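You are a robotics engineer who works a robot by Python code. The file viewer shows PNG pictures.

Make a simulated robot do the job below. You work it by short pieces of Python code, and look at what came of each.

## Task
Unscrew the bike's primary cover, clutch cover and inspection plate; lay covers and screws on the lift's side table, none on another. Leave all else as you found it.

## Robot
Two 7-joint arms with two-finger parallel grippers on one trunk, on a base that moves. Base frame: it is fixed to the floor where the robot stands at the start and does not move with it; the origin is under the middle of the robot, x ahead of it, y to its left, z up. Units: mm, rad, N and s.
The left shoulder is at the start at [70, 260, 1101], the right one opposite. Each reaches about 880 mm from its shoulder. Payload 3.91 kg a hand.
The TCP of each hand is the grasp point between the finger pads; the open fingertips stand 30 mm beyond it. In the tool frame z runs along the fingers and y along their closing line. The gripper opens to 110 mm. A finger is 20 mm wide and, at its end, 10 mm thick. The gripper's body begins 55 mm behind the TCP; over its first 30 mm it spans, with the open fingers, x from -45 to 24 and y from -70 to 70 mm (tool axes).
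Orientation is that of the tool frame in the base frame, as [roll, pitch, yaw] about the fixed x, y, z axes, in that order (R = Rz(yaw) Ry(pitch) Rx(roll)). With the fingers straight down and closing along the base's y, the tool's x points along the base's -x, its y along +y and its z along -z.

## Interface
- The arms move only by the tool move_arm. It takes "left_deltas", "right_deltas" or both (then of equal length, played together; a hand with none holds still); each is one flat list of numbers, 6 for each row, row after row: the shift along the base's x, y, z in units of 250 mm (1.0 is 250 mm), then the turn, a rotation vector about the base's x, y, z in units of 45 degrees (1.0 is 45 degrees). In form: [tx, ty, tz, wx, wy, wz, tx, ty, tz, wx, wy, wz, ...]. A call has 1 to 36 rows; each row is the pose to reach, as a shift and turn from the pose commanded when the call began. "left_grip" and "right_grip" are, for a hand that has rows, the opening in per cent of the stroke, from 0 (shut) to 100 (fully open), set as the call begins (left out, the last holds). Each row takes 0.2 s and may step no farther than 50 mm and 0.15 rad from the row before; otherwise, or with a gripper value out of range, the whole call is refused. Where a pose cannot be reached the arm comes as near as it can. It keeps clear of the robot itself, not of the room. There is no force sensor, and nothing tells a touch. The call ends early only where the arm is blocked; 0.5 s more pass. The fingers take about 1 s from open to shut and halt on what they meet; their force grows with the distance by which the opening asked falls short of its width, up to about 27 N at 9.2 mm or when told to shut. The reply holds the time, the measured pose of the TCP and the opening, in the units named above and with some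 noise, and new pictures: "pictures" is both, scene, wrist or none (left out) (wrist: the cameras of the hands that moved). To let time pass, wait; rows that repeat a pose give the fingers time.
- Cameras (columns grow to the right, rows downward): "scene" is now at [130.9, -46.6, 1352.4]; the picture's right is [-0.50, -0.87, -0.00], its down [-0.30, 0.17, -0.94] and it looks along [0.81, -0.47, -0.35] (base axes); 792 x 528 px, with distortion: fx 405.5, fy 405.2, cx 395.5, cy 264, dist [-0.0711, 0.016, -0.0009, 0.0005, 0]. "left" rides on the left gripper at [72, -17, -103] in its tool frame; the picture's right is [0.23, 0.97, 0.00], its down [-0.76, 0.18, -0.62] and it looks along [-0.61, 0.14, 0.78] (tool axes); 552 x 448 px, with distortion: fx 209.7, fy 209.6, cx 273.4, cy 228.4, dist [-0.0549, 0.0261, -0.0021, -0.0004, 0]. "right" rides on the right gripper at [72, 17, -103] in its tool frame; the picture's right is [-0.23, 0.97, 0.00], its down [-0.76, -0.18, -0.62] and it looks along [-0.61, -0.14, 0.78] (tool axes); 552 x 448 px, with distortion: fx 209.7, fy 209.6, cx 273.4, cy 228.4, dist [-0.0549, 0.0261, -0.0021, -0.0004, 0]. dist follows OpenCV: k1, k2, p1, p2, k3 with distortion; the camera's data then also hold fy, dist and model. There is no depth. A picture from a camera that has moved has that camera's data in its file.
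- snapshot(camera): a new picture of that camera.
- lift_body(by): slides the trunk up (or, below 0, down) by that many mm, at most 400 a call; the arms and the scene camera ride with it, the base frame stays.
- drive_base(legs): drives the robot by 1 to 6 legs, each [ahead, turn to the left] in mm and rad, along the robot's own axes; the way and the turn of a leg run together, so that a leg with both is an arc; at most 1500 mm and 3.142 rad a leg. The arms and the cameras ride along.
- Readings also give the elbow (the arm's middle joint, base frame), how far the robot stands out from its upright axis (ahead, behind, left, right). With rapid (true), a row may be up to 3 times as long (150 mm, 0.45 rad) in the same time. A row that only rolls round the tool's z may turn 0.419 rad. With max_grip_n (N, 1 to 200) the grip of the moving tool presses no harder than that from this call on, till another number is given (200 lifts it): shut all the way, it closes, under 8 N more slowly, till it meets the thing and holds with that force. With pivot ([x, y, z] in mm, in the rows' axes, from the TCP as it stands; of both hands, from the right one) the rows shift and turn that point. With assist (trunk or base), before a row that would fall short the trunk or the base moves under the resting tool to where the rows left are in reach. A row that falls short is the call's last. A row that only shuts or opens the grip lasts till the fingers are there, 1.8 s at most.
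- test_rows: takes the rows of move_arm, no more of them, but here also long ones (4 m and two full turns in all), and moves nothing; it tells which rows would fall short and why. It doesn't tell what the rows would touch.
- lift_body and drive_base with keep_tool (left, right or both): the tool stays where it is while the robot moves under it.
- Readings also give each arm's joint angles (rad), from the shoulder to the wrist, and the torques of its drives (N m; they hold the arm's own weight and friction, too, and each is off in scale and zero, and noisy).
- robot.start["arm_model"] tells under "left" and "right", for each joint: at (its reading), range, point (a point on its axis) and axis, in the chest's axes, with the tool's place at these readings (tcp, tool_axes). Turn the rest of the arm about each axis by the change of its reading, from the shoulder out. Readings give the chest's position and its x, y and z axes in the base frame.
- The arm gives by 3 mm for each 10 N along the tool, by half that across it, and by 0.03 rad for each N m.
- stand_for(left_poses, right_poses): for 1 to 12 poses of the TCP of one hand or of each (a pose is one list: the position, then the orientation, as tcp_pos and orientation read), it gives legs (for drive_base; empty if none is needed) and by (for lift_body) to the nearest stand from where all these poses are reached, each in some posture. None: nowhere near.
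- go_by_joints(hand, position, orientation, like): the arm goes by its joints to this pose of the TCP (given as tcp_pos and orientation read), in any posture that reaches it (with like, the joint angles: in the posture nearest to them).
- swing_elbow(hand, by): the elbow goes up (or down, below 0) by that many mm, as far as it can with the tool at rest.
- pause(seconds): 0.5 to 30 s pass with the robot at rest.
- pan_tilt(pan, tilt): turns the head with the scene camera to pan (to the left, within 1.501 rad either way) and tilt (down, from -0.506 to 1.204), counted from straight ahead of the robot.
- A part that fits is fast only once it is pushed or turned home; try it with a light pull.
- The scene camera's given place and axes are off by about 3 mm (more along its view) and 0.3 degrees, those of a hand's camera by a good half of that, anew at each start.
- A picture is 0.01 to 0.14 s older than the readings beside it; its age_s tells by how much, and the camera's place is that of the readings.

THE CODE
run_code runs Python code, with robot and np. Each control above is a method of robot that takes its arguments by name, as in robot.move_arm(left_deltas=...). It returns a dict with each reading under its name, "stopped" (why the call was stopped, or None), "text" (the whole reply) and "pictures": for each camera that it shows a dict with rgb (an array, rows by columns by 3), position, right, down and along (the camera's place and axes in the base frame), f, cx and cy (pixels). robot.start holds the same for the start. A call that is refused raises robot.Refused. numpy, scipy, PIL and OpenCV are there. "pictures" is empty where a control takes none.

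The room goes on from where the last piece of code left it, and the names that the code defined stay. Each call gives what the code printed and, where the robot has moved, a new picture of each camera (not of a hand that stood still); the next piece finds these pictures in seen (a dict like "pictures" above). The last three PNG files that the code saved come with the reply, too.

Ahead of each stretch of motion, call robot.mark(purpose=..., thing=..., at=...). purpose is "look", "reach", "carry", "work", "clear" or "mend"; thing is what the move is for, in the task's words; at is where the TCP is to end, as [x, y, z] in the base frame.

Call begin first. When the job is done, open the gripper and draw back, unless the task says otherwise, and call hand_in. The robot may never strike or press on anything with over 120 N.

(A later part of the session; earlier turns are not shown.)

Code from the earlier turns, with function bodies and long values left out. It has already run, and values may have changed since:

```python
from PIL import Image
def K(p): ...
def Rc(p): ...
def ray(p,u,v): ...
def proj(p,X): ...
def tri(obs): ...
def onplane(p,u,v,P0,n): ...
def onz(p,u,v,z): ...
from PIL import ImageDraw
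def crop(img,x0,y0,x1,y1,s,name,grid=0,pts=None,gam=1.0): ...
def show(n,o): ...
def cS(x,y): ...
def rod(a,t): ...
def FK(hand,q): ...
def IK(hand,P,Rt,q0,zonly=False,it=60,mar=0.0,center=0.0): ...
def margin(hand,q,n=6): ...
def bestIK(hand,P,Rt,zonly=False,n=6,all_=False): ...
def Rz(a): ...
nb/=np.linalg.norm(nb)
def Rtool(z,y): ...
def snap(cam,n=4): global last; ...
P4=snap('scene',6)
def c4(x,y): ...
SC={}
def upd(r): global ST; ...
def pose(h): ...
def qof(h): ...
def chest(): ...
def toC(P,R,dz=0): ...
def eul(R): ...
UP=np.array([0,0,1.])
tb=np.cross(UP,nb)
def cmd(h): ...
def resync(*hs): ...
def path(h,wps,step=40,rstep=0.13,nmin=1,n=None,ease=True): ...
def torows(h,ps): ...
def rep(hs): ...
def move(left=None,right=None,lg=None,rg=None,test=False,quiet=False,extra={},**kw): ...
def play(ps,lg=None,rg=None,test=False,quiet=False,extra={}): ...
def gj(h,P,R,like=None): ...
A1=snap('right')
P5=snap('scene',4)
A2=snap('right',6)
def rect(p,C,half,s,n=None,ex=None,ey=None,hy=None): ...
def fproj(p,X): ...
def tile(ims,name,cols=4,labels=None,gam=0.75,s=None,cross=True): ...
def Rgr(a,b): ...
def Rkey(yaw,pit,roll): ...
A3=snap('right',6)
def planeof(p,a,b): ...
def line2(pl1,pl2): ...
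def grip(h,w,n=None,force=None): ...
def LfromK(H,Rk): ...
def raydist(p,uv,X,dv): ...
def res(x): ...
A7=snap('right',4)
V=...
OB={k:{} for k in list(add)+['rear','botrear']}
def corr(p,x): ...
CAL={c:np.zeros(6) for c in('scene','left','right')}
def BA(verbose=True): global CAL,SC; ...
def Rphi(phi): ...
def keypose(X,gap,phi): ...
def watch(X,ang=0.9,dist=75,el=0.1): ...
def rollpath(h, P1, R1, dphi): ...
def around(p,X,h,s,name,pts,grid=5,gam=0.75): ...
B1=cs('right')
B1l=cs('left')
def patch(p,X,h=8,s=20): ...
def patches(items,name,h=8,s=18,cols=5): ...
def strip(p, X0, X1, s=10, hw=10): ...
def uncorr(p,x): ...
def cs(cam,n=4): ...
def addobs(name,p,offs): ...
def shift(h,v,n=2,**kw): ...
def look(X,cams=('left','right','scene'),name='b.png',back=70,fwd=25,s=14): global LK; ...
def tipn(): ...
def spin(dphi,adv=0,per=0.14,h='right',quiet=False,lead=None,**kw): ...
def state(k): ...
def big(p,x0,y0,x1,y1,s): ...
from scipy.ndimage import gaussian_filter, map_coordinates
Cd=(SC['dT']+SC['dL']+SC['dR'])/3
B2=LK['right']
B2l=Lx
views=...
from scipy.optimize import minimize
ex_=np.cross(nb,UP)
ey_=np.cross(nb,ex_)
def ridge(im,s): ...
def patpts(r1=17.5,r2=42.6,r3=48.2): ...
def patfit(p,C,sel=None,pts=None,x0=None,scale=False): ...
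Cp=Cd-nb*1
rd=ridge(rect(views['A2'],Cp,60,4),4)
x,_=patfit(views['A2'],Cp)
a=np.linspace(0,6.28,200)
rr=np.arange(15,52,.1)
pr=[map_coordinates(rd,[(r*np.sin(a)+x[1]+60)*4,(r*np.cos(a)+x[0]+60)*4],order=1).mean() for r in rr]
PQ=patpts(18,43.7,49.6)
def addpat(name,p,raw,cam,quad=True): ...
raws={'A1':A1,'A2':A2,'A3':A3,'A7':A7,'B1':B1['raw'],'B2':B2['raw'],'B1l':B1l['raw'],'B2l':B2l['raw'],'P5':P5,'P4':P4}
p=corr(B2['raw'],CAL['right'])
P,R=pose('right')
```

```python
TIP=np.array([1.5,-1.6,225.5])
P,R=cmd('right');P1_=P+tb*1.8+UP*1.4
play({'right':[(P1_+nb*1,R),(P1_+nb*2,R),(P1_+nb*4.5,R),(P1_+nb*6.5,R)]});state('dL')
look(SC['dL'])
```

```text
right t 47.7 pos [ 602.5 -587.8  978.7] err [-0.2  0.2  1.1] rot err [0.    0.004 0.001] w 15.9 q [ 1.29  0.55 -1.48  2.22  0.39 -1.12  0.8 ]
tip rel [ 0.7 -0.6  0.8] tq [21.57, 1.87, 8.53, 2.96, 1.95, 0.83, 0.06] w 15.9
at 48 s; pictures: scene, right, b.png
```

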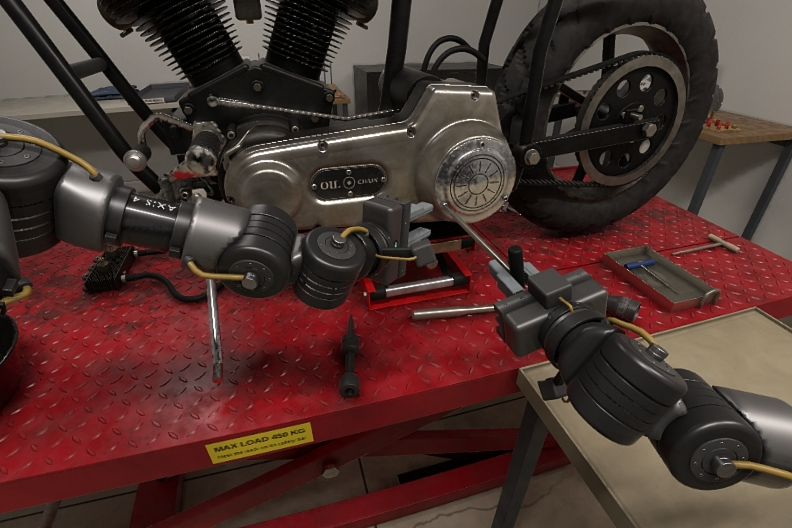

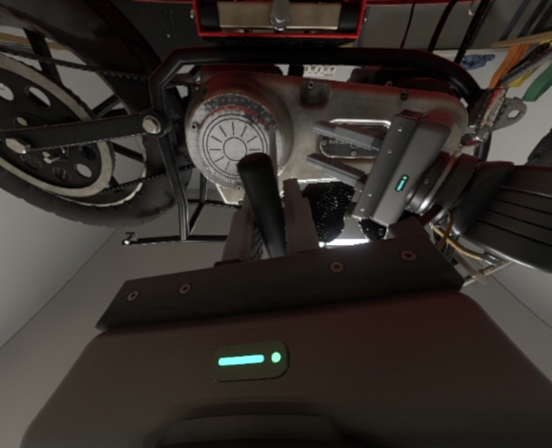

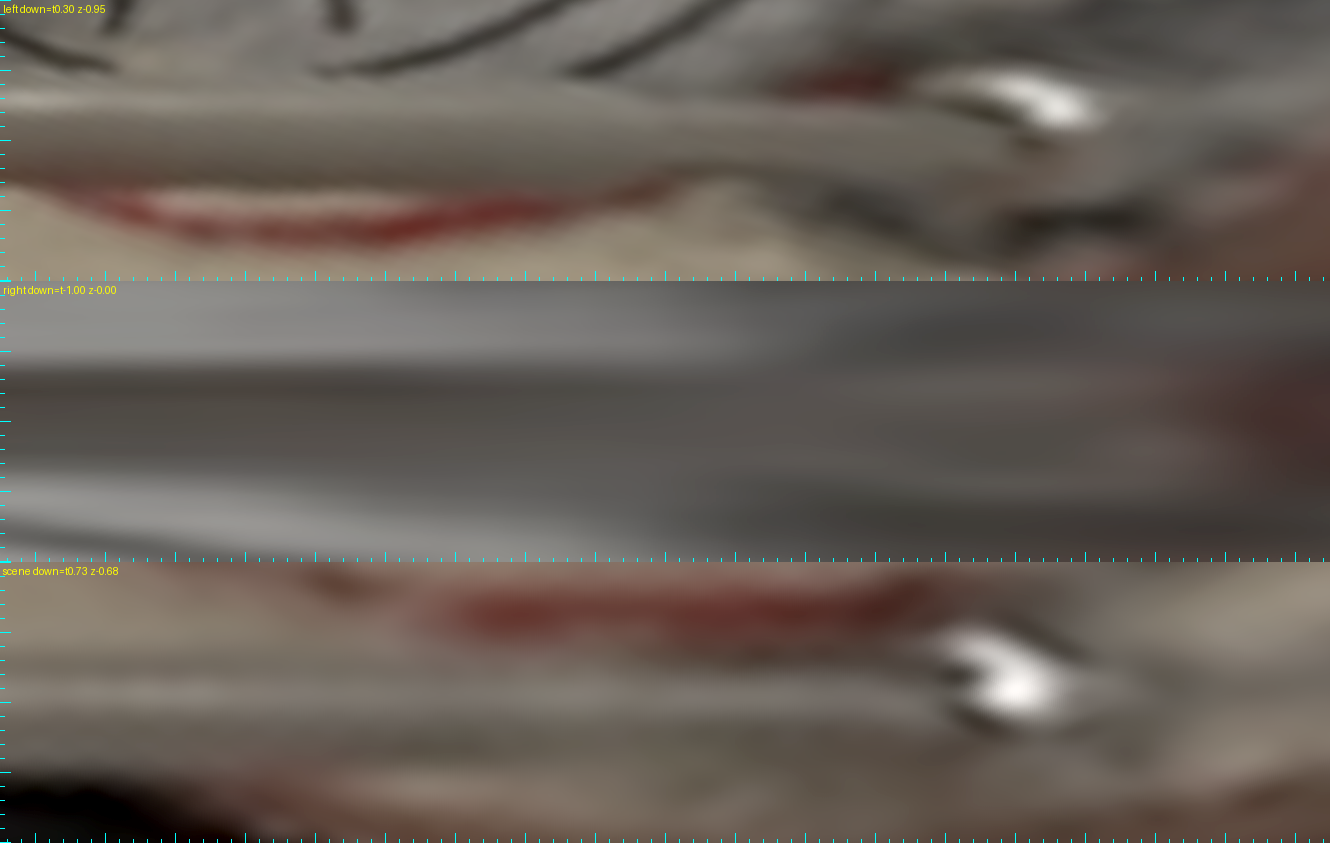

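```python
robot.mark(purpose="work",thing="clutch cover screw (lower left): unscrew",at=cmd('right')[0].tolist())
def spin(dphi,adv=0,per=0.14,h='right',quiet=False,lat=np.zeros(3),**kw):
    P,R=cmd(h);X=P+R@TIP;n=int(np.ceil(abs(dphi)/per));ps=[]
    for u in np.arange(1,n+1)/n:
        R2=R@Rz(dphi*u);ps.append((X+nb*adv*u+lat*min(1,u*n/2)-R2@TIP,R2))
    return play({h:ps},quiet=quiet,**kw)
spin(-0.55,2.0,lat=UP*0.5);state('dL')
look(SC['dL'],name='a.png')
spin(-0.55,0.5);state('dL')
look(SC['dL'])
```

```text
right t 48.8 pos [ 602.7 -587.8  979. ] err [-2.  -0.3  2.1] rot err [-0.003 -0.     0.002] w 15.9 q [ 1.34  0.55 -1.57  2.21  0.48 -1.12  0.24]
tip rel [ 1.  -0.8  3.2] tq [21.19, 1.49, 8.64, 0.99, 2.13, 0.59, -0.02] w 15.9
right t 50.1 pos [ 602.2 -587.8  976.2] err [-3.   0.   0.4] rot err [ 0.    -0.003  0.004] w 15.9 q [ 1.4   0.55 -1.66  2.21  0.55 -1.11 -0.31]
tip rel [0.5 0.1 2.2] tq [21.41, 1.37, 8.65, 0.42, 1.88, 0.92, 0.03] w 15.9
at 50 s; pictures: scene, right, a.png, b.png
```

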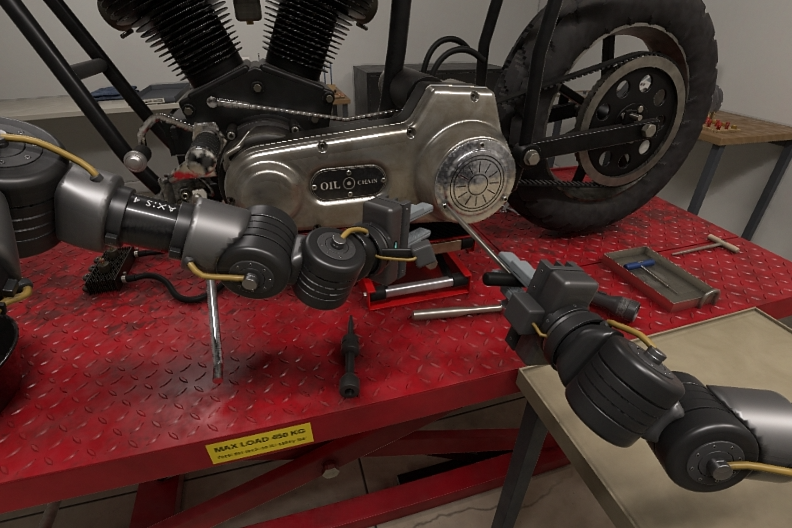

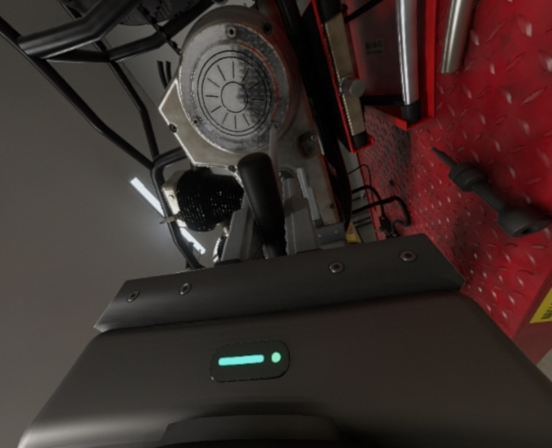

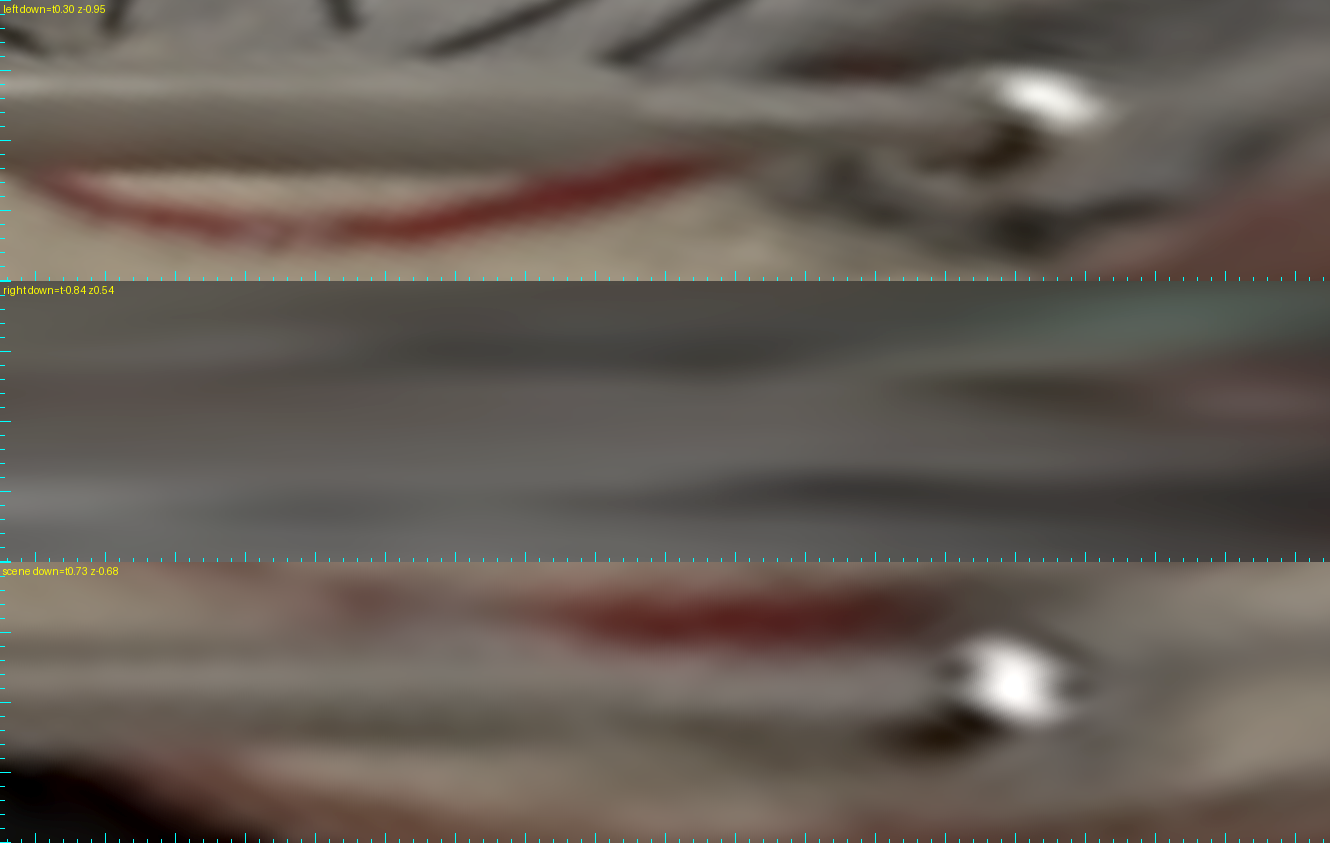

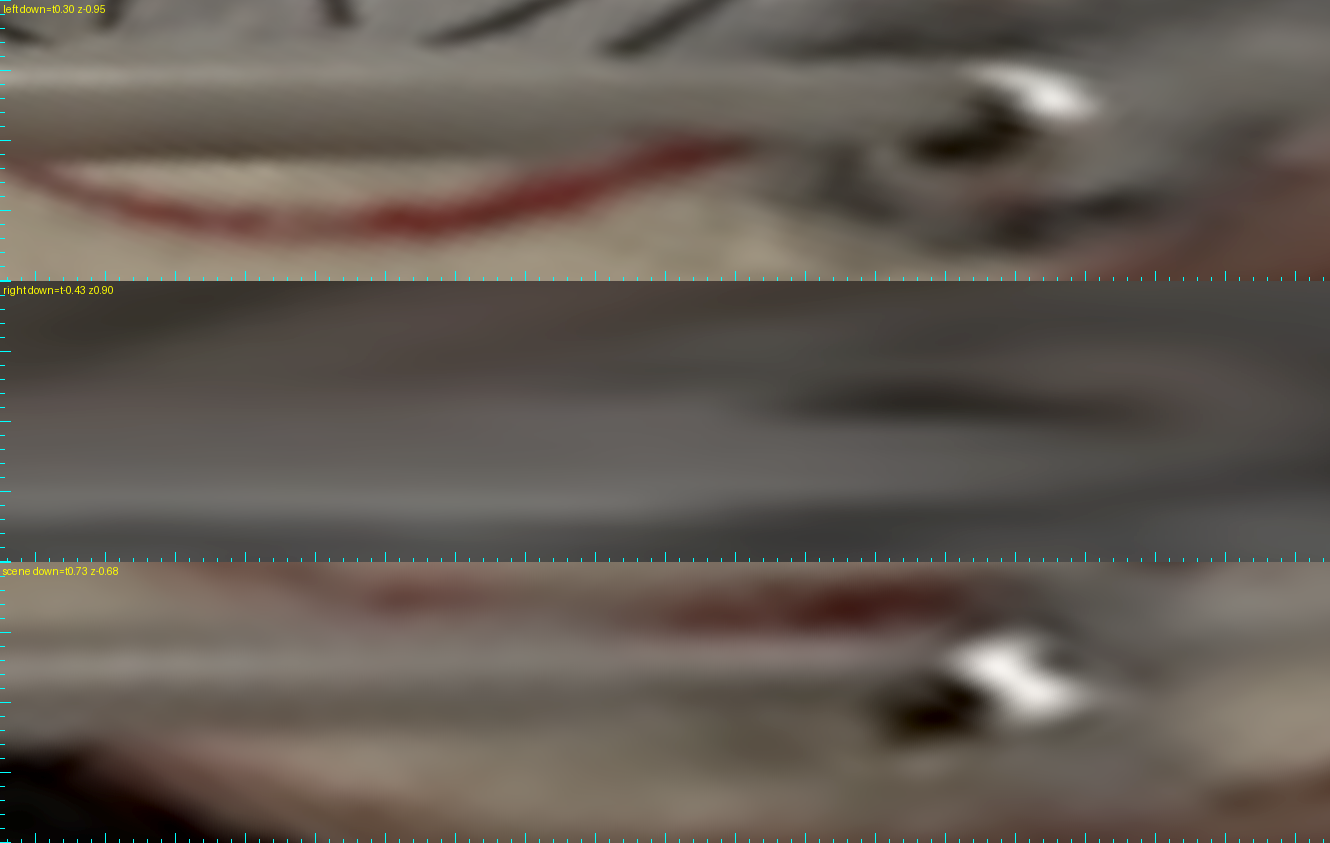

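```python
P,R=cmd('right');P1_=P+tb*1.0-UP*2.2
play({'right':[(P-nb*2.5,R),(P1_-nb*2.5,R),(P1_-nb*2,R),(P1_-nb*1,R)]});state('dL')
look(SC['dL'])
```

```text
right t 51.1 pos [ 603.9 -586.2  974.2] err [-0.2  0.7  0.6] rot err [ 0.003 -0.002 -0.   ] w 15.9 q [ 1.38  0.55 -1.66  2.21  0.58 -1.12 -0.34]
tip rel [2.3 0.7 0.2] tq [21.16, 1.55, 8.81, 1.43, 2.01, 1.06, 0.02] w 15.9
at 51 s; pictures: scene, b.png
```

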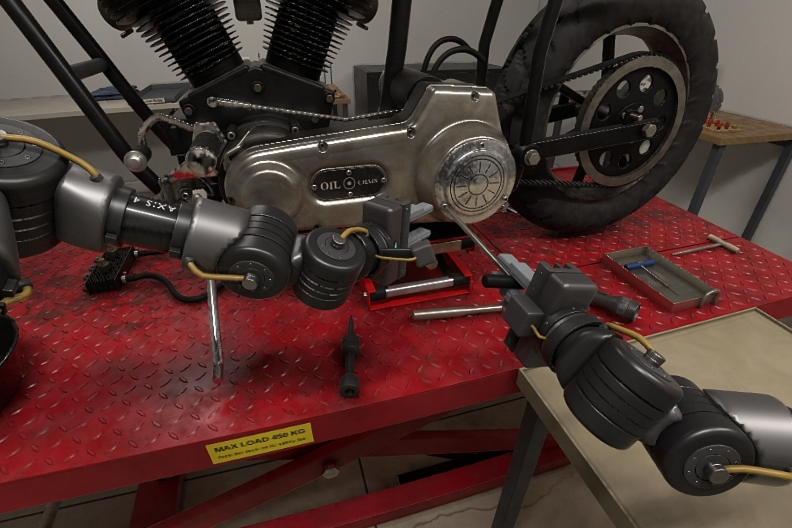

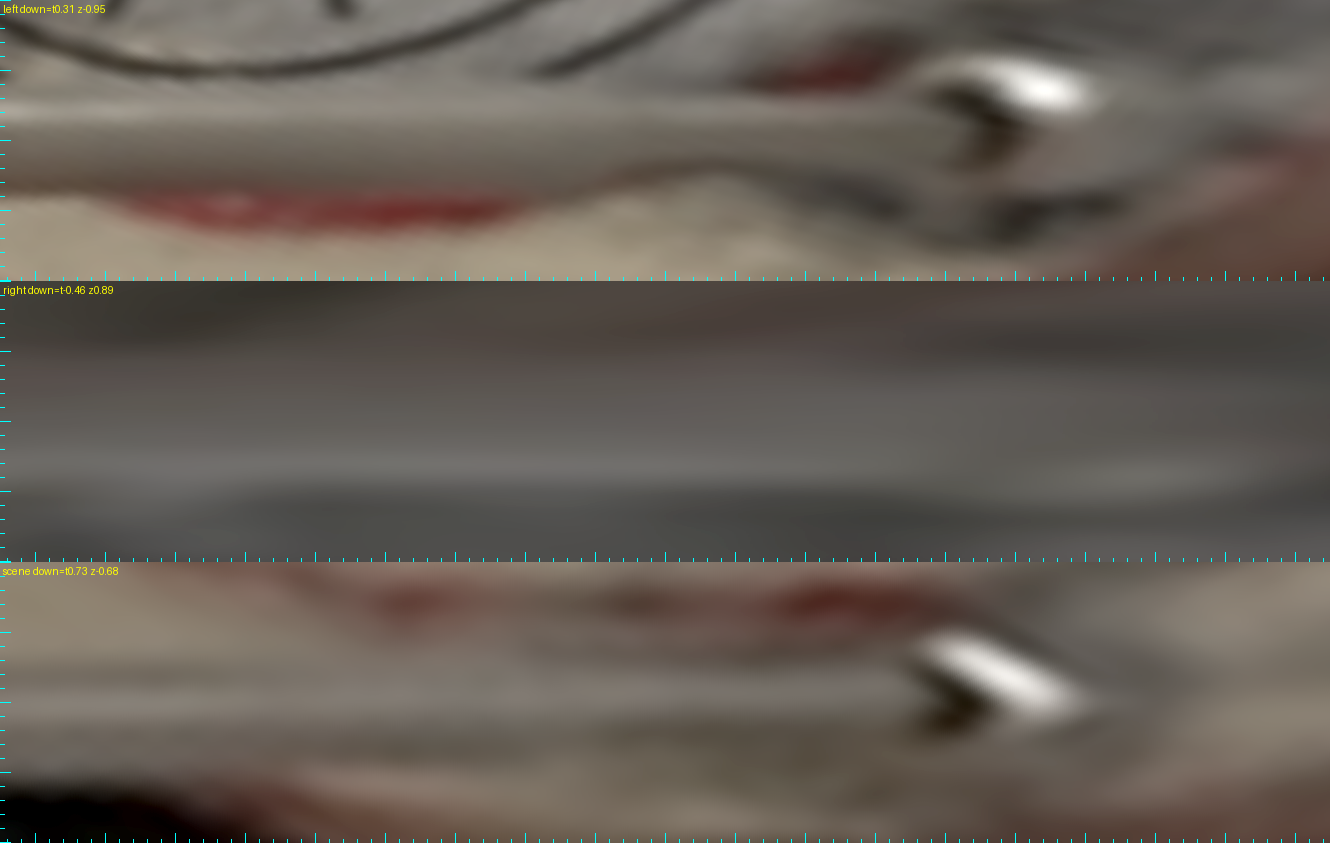

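```python
for i in range(4):
    r=robot.snapshot(camera='right');print(r['pictures']['right']['position'],r['pictures']['right']['along']*1000,r['taken'])
print(r['text'])
A2c=corr(A2,CAL['right']);B1lc=corr(B1l['raw'],CAL['left'])
def hexharm(p,X,s=20):
    im=rect(p,X,6,s).astype(float).mean(2);im=np.log(im+10)
    a=np.linspace(0,2*np.pi,180,endpoint=False);rr=np.arange(0.5,4.2,.05)
    c=np.zeros(2)
    for it in range(5):
        pol=map_coordinates(im,[(np.outer(np.sin(a),rr)+c[1]+6)*s,(np.outer(np.cos(a),rr)+c[0]+6)*s],order=1)
        g=gaussian_filter(np.gradient(pol,axis=1),(0,2));w=np.clip(g,0,None)**4;re=(w*rr).sum(1)/w.sum(1)
        c+=2*np.array([(re*np.cos(a)).mean(),(re*np.sin(a)).mean()])
    F=[(re*np.exp(1j*k*a)).mean()*2 for k in range(9)]
    return c,re.mean(),np.abs(F[2:]).round(3),np.degrees(np.angle(F[6])/6)
for n_,p,k in[('A2',A2c,'dT'),('A2',A2c,'rear'),('B1l',B1lc,'dT'),('B1l',B1lc,'dL'),('B1l',B1lc,'topcorner'),('A1',corr(A1,CAL['right']),'dT')]:
    print(n_,k,hexharm(p,SC[k]))
tile([rect(p,SC[k],7,22) for p,k in[(A2c,'dT'),(A2c,'rear'),(B1lc,'dT'),(B1lc,'dL'),(B1lc,'topcorner')]],'a.png',5,s=22,gam=0.55)
```

```text
[ 505.8 -663.4  942. ] [723.5 631.8 278.1] 
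[ 505.8 -663.4  942. ] [723.5 631.8 278.1] 
[ 505.8 -663.4  942. ] [723.5 631.8 278.1] 
[ 505.8 -663.4  942. ] [723.5 631.8 278.1] 
taken
A2 dT (array([-0.379,  0.15 ]), np.float64(2.3691344578532725), array([0.163, 0.078, 0.038, 0.06 , 0.064, 0.056, 0.005]), np.float64(-4.536091308514339))
A2 rear (array([-0.185,  0.162]), np.float64(2.231235959890962), array([0.061, 0.061, 0.029, 0.02 , 0.068, 0.017, 0.013]), np.float64(-10.198349118557347))
B1l dT (array([ 0.006, -0.417]), np.float64(1.9749013821626824), array([0.198, 0.128, 0.069, 0.103, 0.049, 0.047, 0.069]), np.float64(-27.606638567105))
B1l dL (array([ 0.346, -0.187]), np.float64(2.107227362130184), array([0.154, 0.069, 0.059, 0.055, 0.064, 0.024, 0.034]), np.float64(-0.3828552073375416))
B1l topcorner (array([-0.088, -0.423]), np.float64(2.001004389159659), array([0.017, 0.031, 0.072, 0.041, 0.036, 0.019, 0.049]), np.float64(-5.569877069367536))
A1 dT (array([-0.181,  0.484]), np.float64(2.1474398318188808), array([0.15 , 0.025, 0.056, 0.082, 0.044, 0.032, 0.007]), np.float64(-19.05754298992395))
at 51 s; pictures: a.png
```

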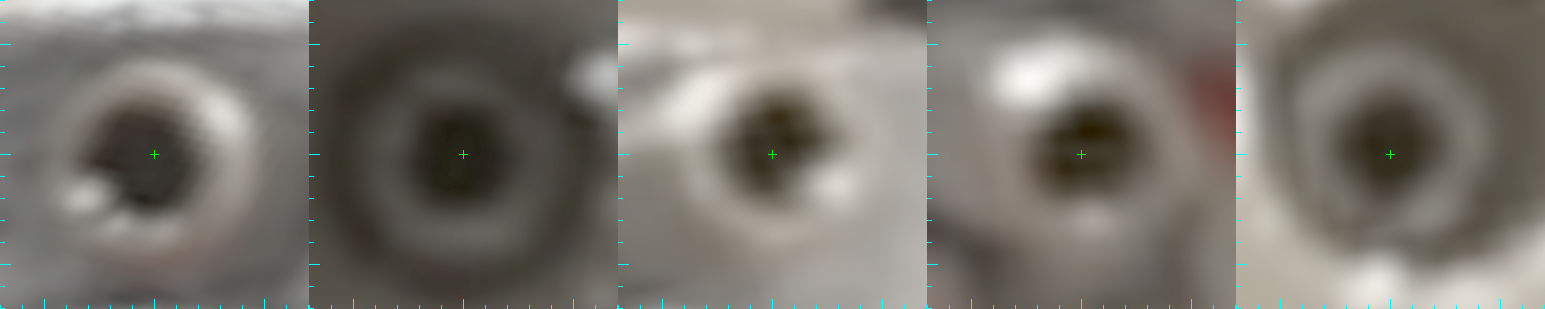

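```python
def peck(k,dt,dz,dphi=0,out=-2.0,push=3.5):
    P,R=cmd('right');X=P+R@TIP;X=X-nb*((X-SC[k])@nb);X2=X+tb*dt+UP*dz
    n=max(1,int(np.ceil(abs(dphi)/.14)))
    ps=[(X+nb*out-R@TIP,R)]
    for u in np.arange(1,n+1)/n:
        R2=R@Rz(dphi*u);ps.append((X2+nb*out-R2@TIP,R2))
    ps+=[(X2+nb*v-R2@TIP,R2) for v in (out/2,0.7,push)]
    play({'right':ps});state(k)
def look2(X,name='b.png',cams=('left','right','scene')):
    global LK
    LK={c:cs(c,3) for c in cams};s=12
    ims=[strip(LK[c],X-nb*50,X+nb*20,s=s) for c in cams]
    T=np.vstack([np.hstack([i[0],rect(LK[c],X,10,s)]) for c,i in zip(cams,ims)])
    im=Image.fromarray((255*(T/255.)**0.75).astype(np.uint8));d=ImageDraw.Draw(im)
    for j,(c,(_,e)) in enumerate(zip(cams,ims)):
        d.text((3,241*j+3),f"{c} down=t{e@tb:.2f} z{e[2]:.2f}",fill=(255,255,0))
        for x in (300,500,838,842):
            for k in range(-6,7): d.line([x-(5 if k==0 else 2),241*j+120+k*s,x+(5 if k==0 else 2),241*j+120+k*s],fill=(0,255,255))
    im.save(name)
peck('dL',0.9,0.8)
look2(SC['dL'])
```

```text
right t 52.6 pos [ 603.4 -586.2  975.3] err [-1.7 -0.3  0.9] rot err [ 0.003 -0.002 -0.001] w 15.9 q [ 1.38  0.54 -1.65  2.21  0.57 -1.12 -0.34]
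tip rel [1.8 0.5 1.3] tq [21.8, 1.05, 9.07, 0.72, 2.01, 1.18, -0.01] w 15.9
at 53 s; pictures: scene, b.png
```

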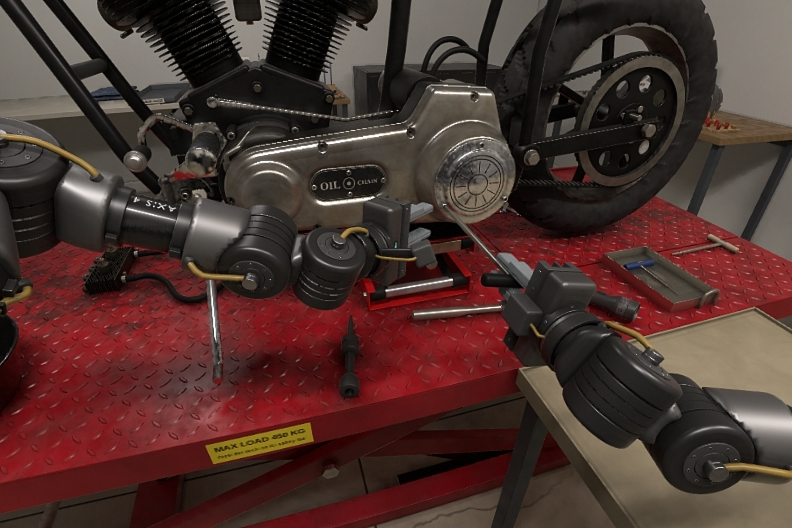

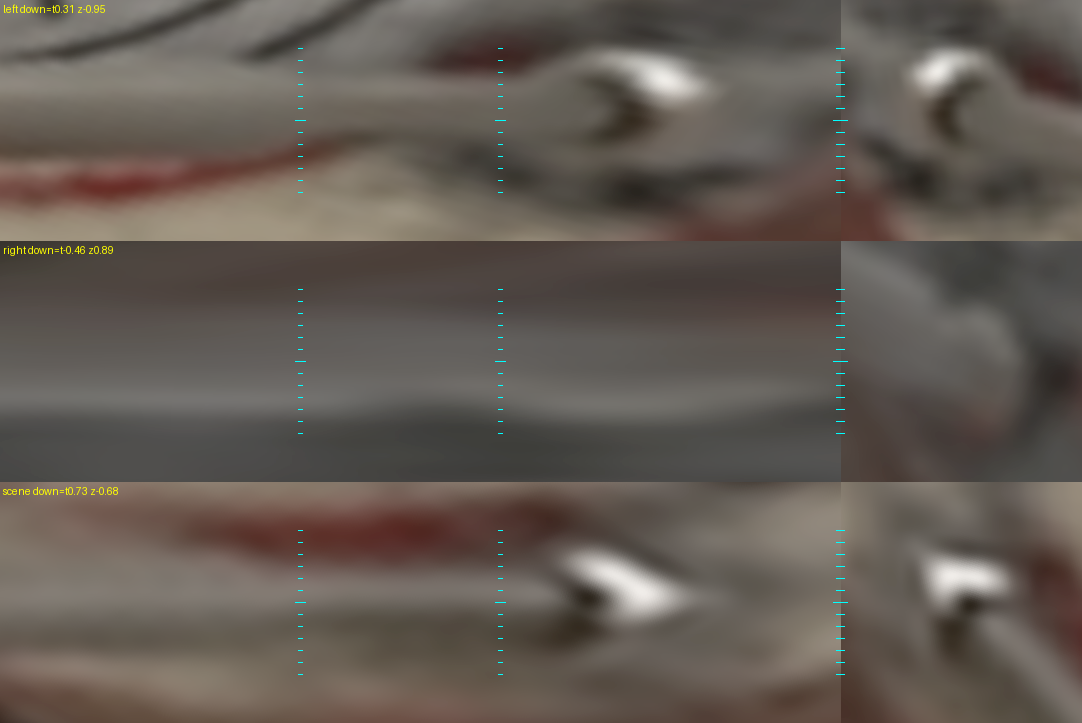

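```python
peck('dL',1.1,0.2,-0.2)
look2(SC['dL'])
```

```text
right t 54.4 pos [ 602.5 -584.5  974.3] err [-2.5  0.6  0. ] rot err [ 0.001 -0.003  0.001] w 15.9 q [ 1.42  0.54 -1.7   2.21  0.59 -1.12 -0.52]
tip rel [1.1 2.9 0.6] tq [21.72, -0.22, 9.13, 0.26, 2.11, 0.87, -0.03] w 15.9
at 54 s; pictures: scene, right, b.png
```

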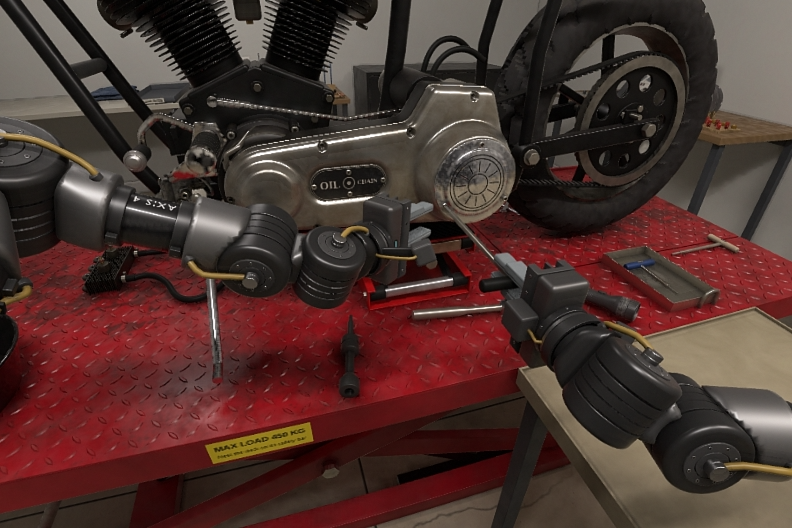

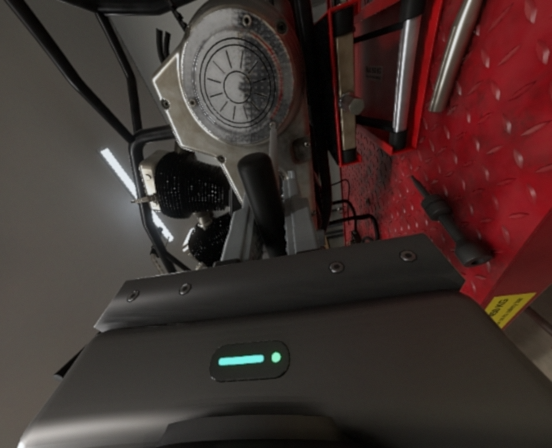

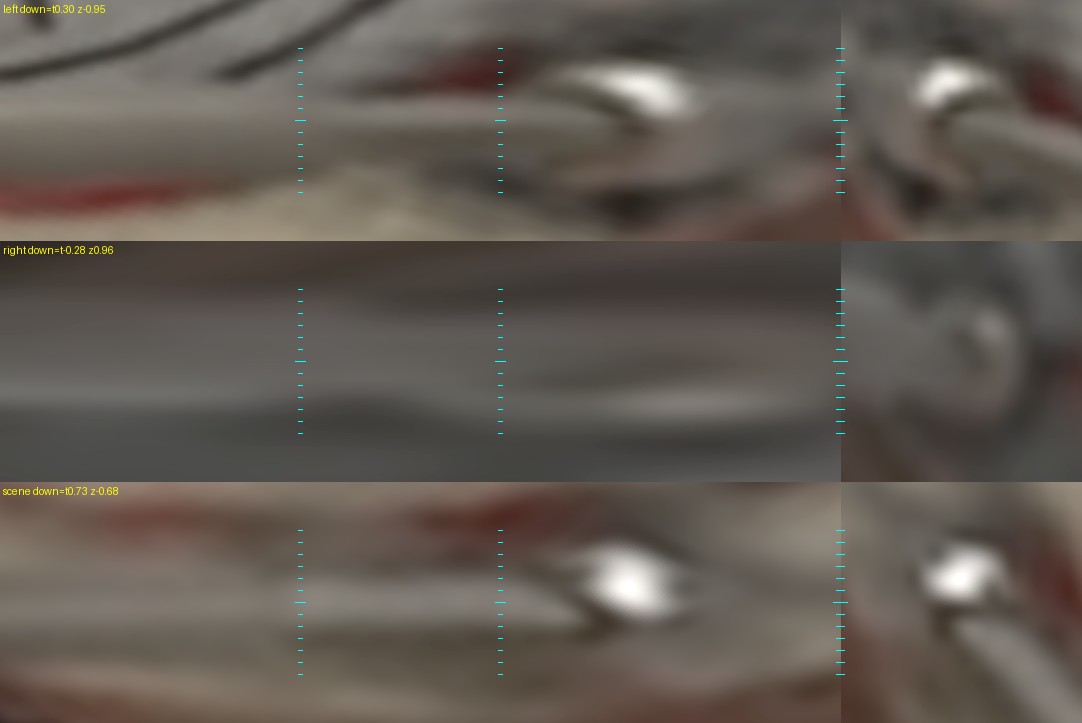

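```python
peck('dL',-0.1,0.7,-0.2)
look2(SC['dL'])
```

```text
right t 56.1 pos [ 602.1 -586.8  975.5] err [-2.9 -1.2  0.8] rot err [-0.    -0.001 -0.001] w 15.9 q [ 1.43  0.54 -1.71  2.21  0.6  -1.13 -0.72]
tip rel [0.4 0.6 1.6] tq [22.01, 0.66, 8.91, 0.69, 2.0, 0.95, 0.0] w 15.9
at 56 s; pictures: scene, right, b.png
```

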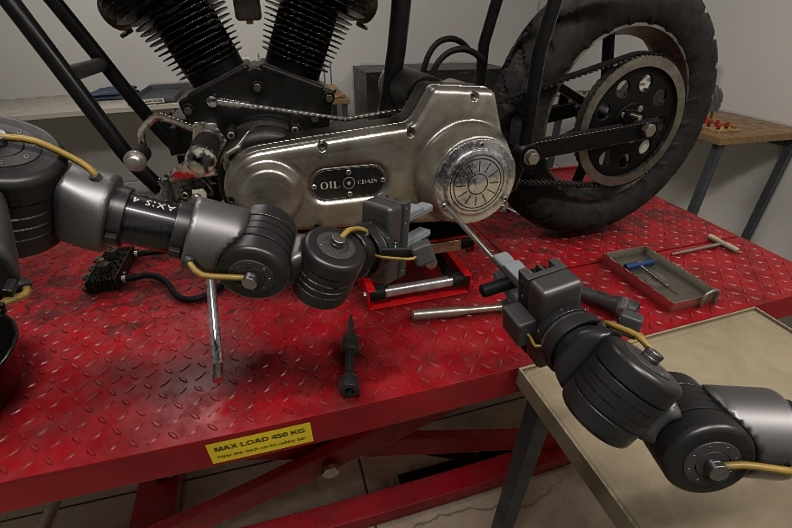

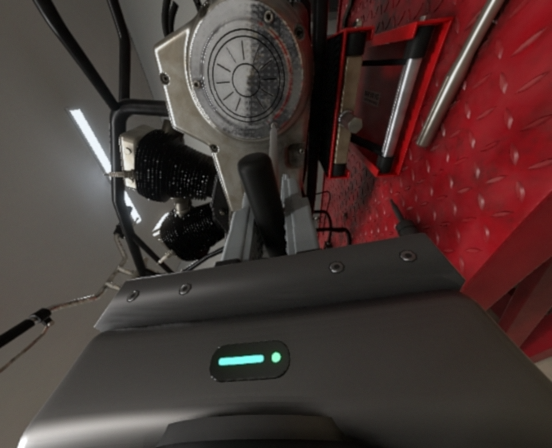

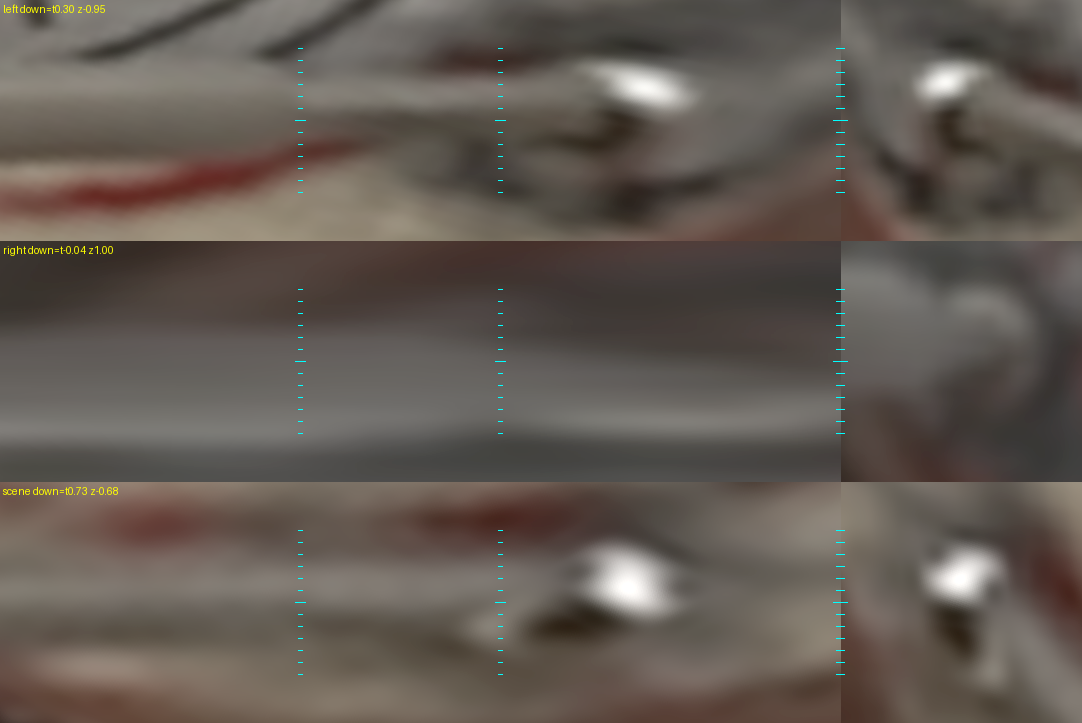

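```python
def feel(k,dt,dz,dphi,n=30,rad=1.0,per=6,depth=1.8,end=3.0):
    P,R=cmd('right');X=P+R@TIP;X=X-nb*((X-SC[k])@nb);X2=X+tb*dt+UP*dz
    ps=[(X+nb*0-R@TIP,R),(X2+nb*0-R@TIP,R)]
    for i in range(1,n+1):
        R2=R@Rz(dphi*i/n);a=2*np.pi*i/per;r_=rad*(0.6+0.4*np.sin(i*0.55))
        ps.append((X2+nb*depth+r_*(tb*np.cos(a)+UP*np.sin(a))-R2@TIP,R2))
    ps.append((X2+nb*end-R2@TIP,R2))
    play({'right':ps});state(k)
feel('dL',0.5,-0.6,-1.15,rad=1.4)
look2(SC['dL'])
```

```text
right t 63.0 pos [ 603.  -587.2  974.5] err [-1.7  0.3  0.4] rot err [-0.003  0.003  0.001] w 15.9 q [ 1.56  0.53 -1.88  2.21  0.67 -1.13 -1.78]
tip rel [ 1.3  2.9 -0.2] tq [22.05, 0.53, 8.57, 0.75, 2.39, 1.06, -0.06] w 15.9
at 63 s; pictures: scene, right, b.png
```

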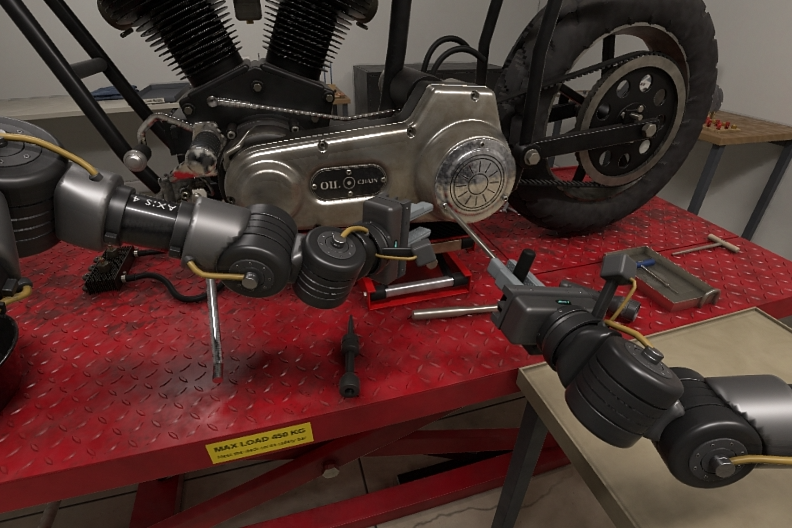

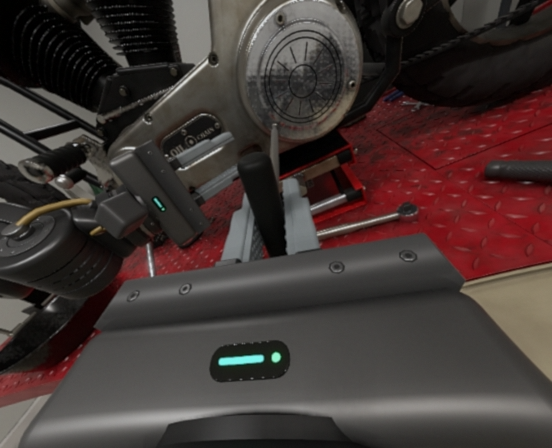

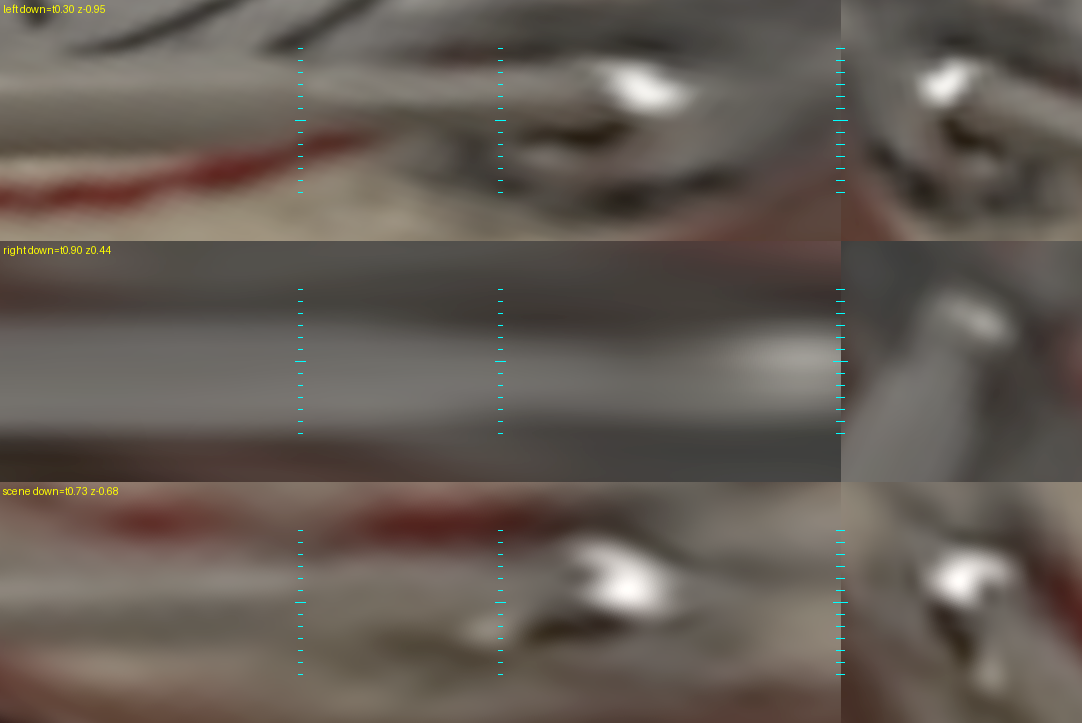

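```python
W=watch(SC['dL']-nb*8,ang=1.4,dist=55,el=0.1)
robot.mark(purpose="look",thing="key's depth in the clutch cover screw",at=W[0].tolist())
r=move(left=[W],test=True)
if 'every row' in r['text']:
    move(left=[W])
    look2(SC['dL'])
    around(LK['left'],SC['dL']-nb*12,35,14,'a.png',None)
```

```text
every row is in reach
left t 64.5 pos [ 803.2 -514.4  981.7] err [-0.6  0.6  0.3] rot err [ 0.001  0.001 -0.004] w 30.4 q [ 1.84  0.56 -2.18  1.46  0.34  0.05 -2.87]
at 65 s; pictures: scene, left, b.png, a.png
```

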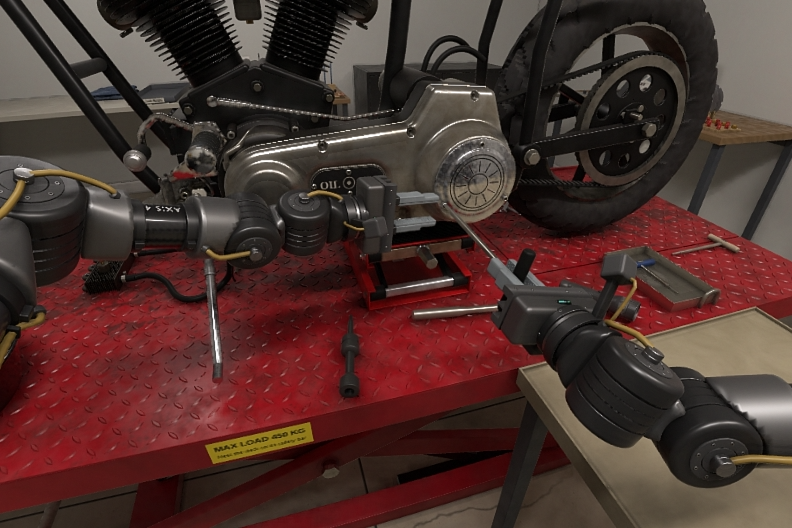

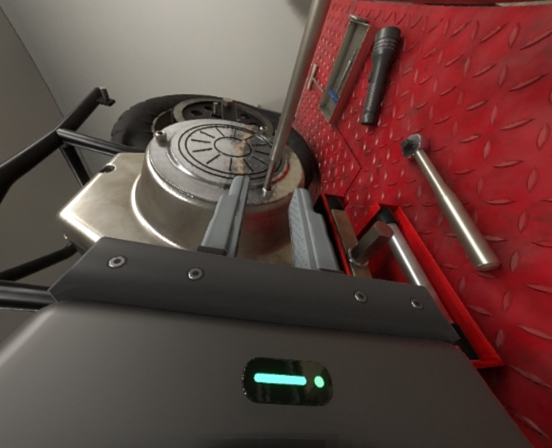

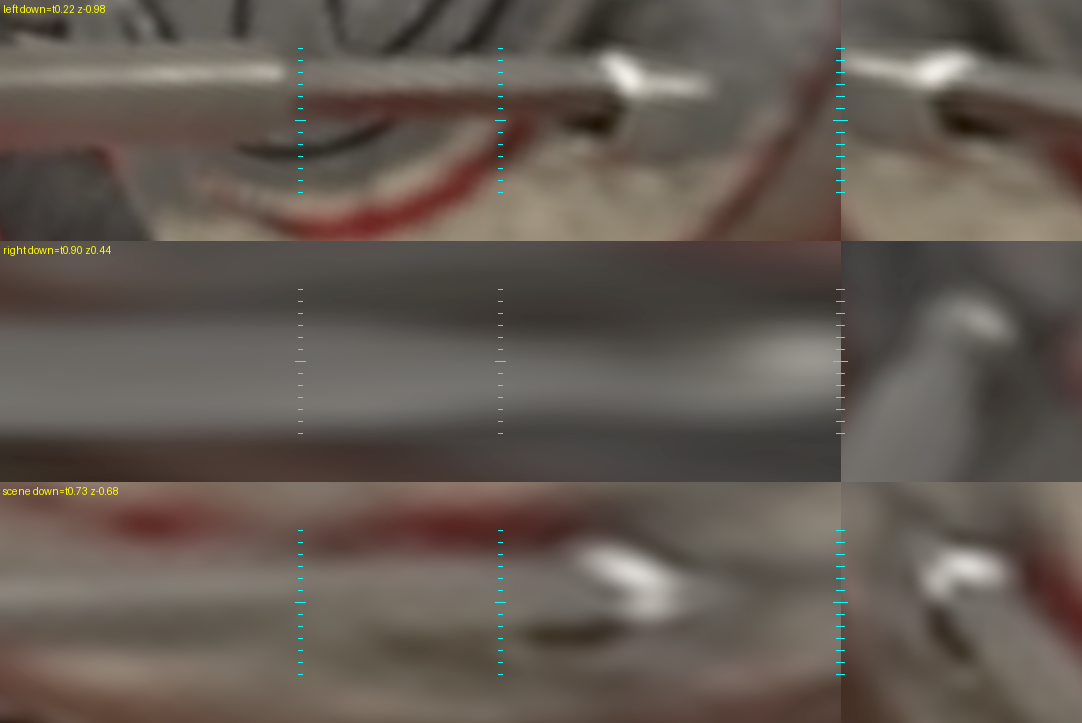

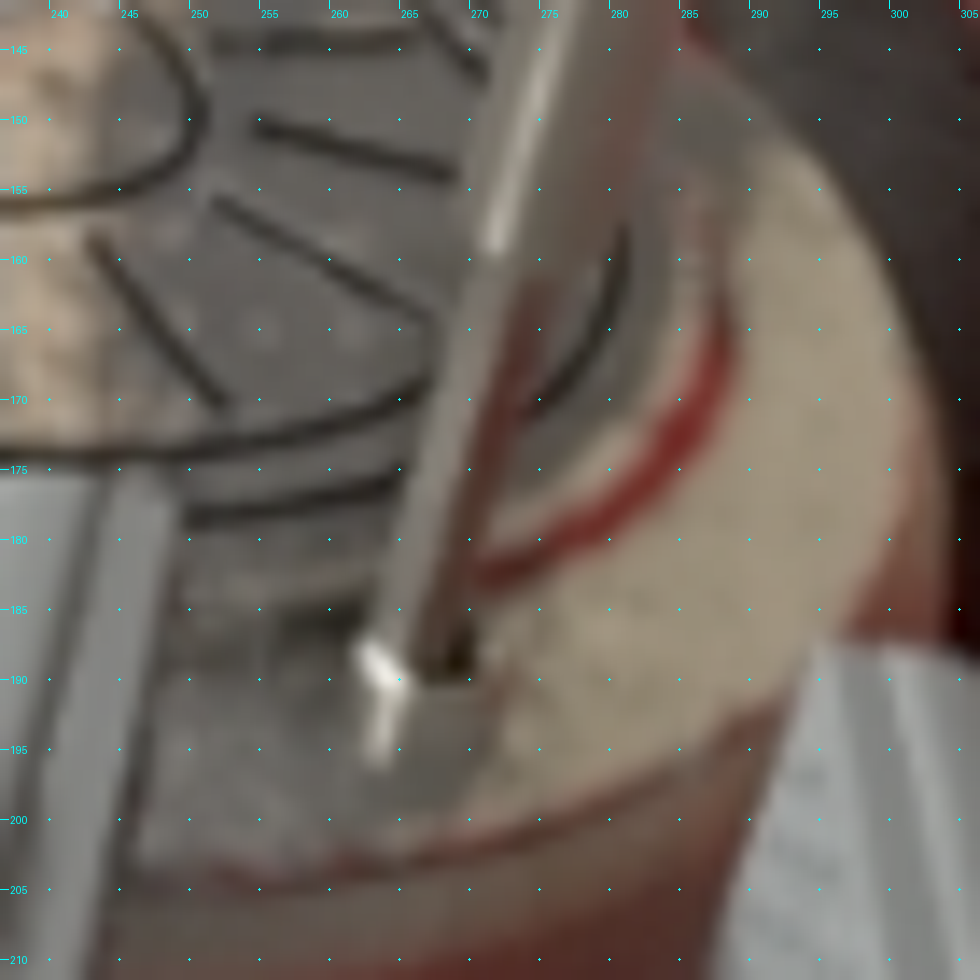

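```python
C1=LK
shift('right',-nb*12,n=2);state('dL')
look2(SC['dL'])
ims=[strip(p,SC['dL']-nb*50,SC['dL']+nb*20,s=20)[0] for p in (C1['left'],LK['left'])]
tile(ims,'a.png',1,s=20,cross=False)
```

```text
right t 65.3 pos [ 593.2 -587.6  974.4] err [0.4 1.1 0.3] rot err [-0.002  0.001  0.006] w 15.9 q [ 1.52  0.54 -1.86  2.25  0.75 -1.14 -1.9 ]
tip rel [-8.5  4.6  0.1] tq [21.27, 0.37, 8.8, 1.95, 2.01, 0.88, -0.02] w 15.9
at 65 s; pictures: scene, right, b.png, a.png
```

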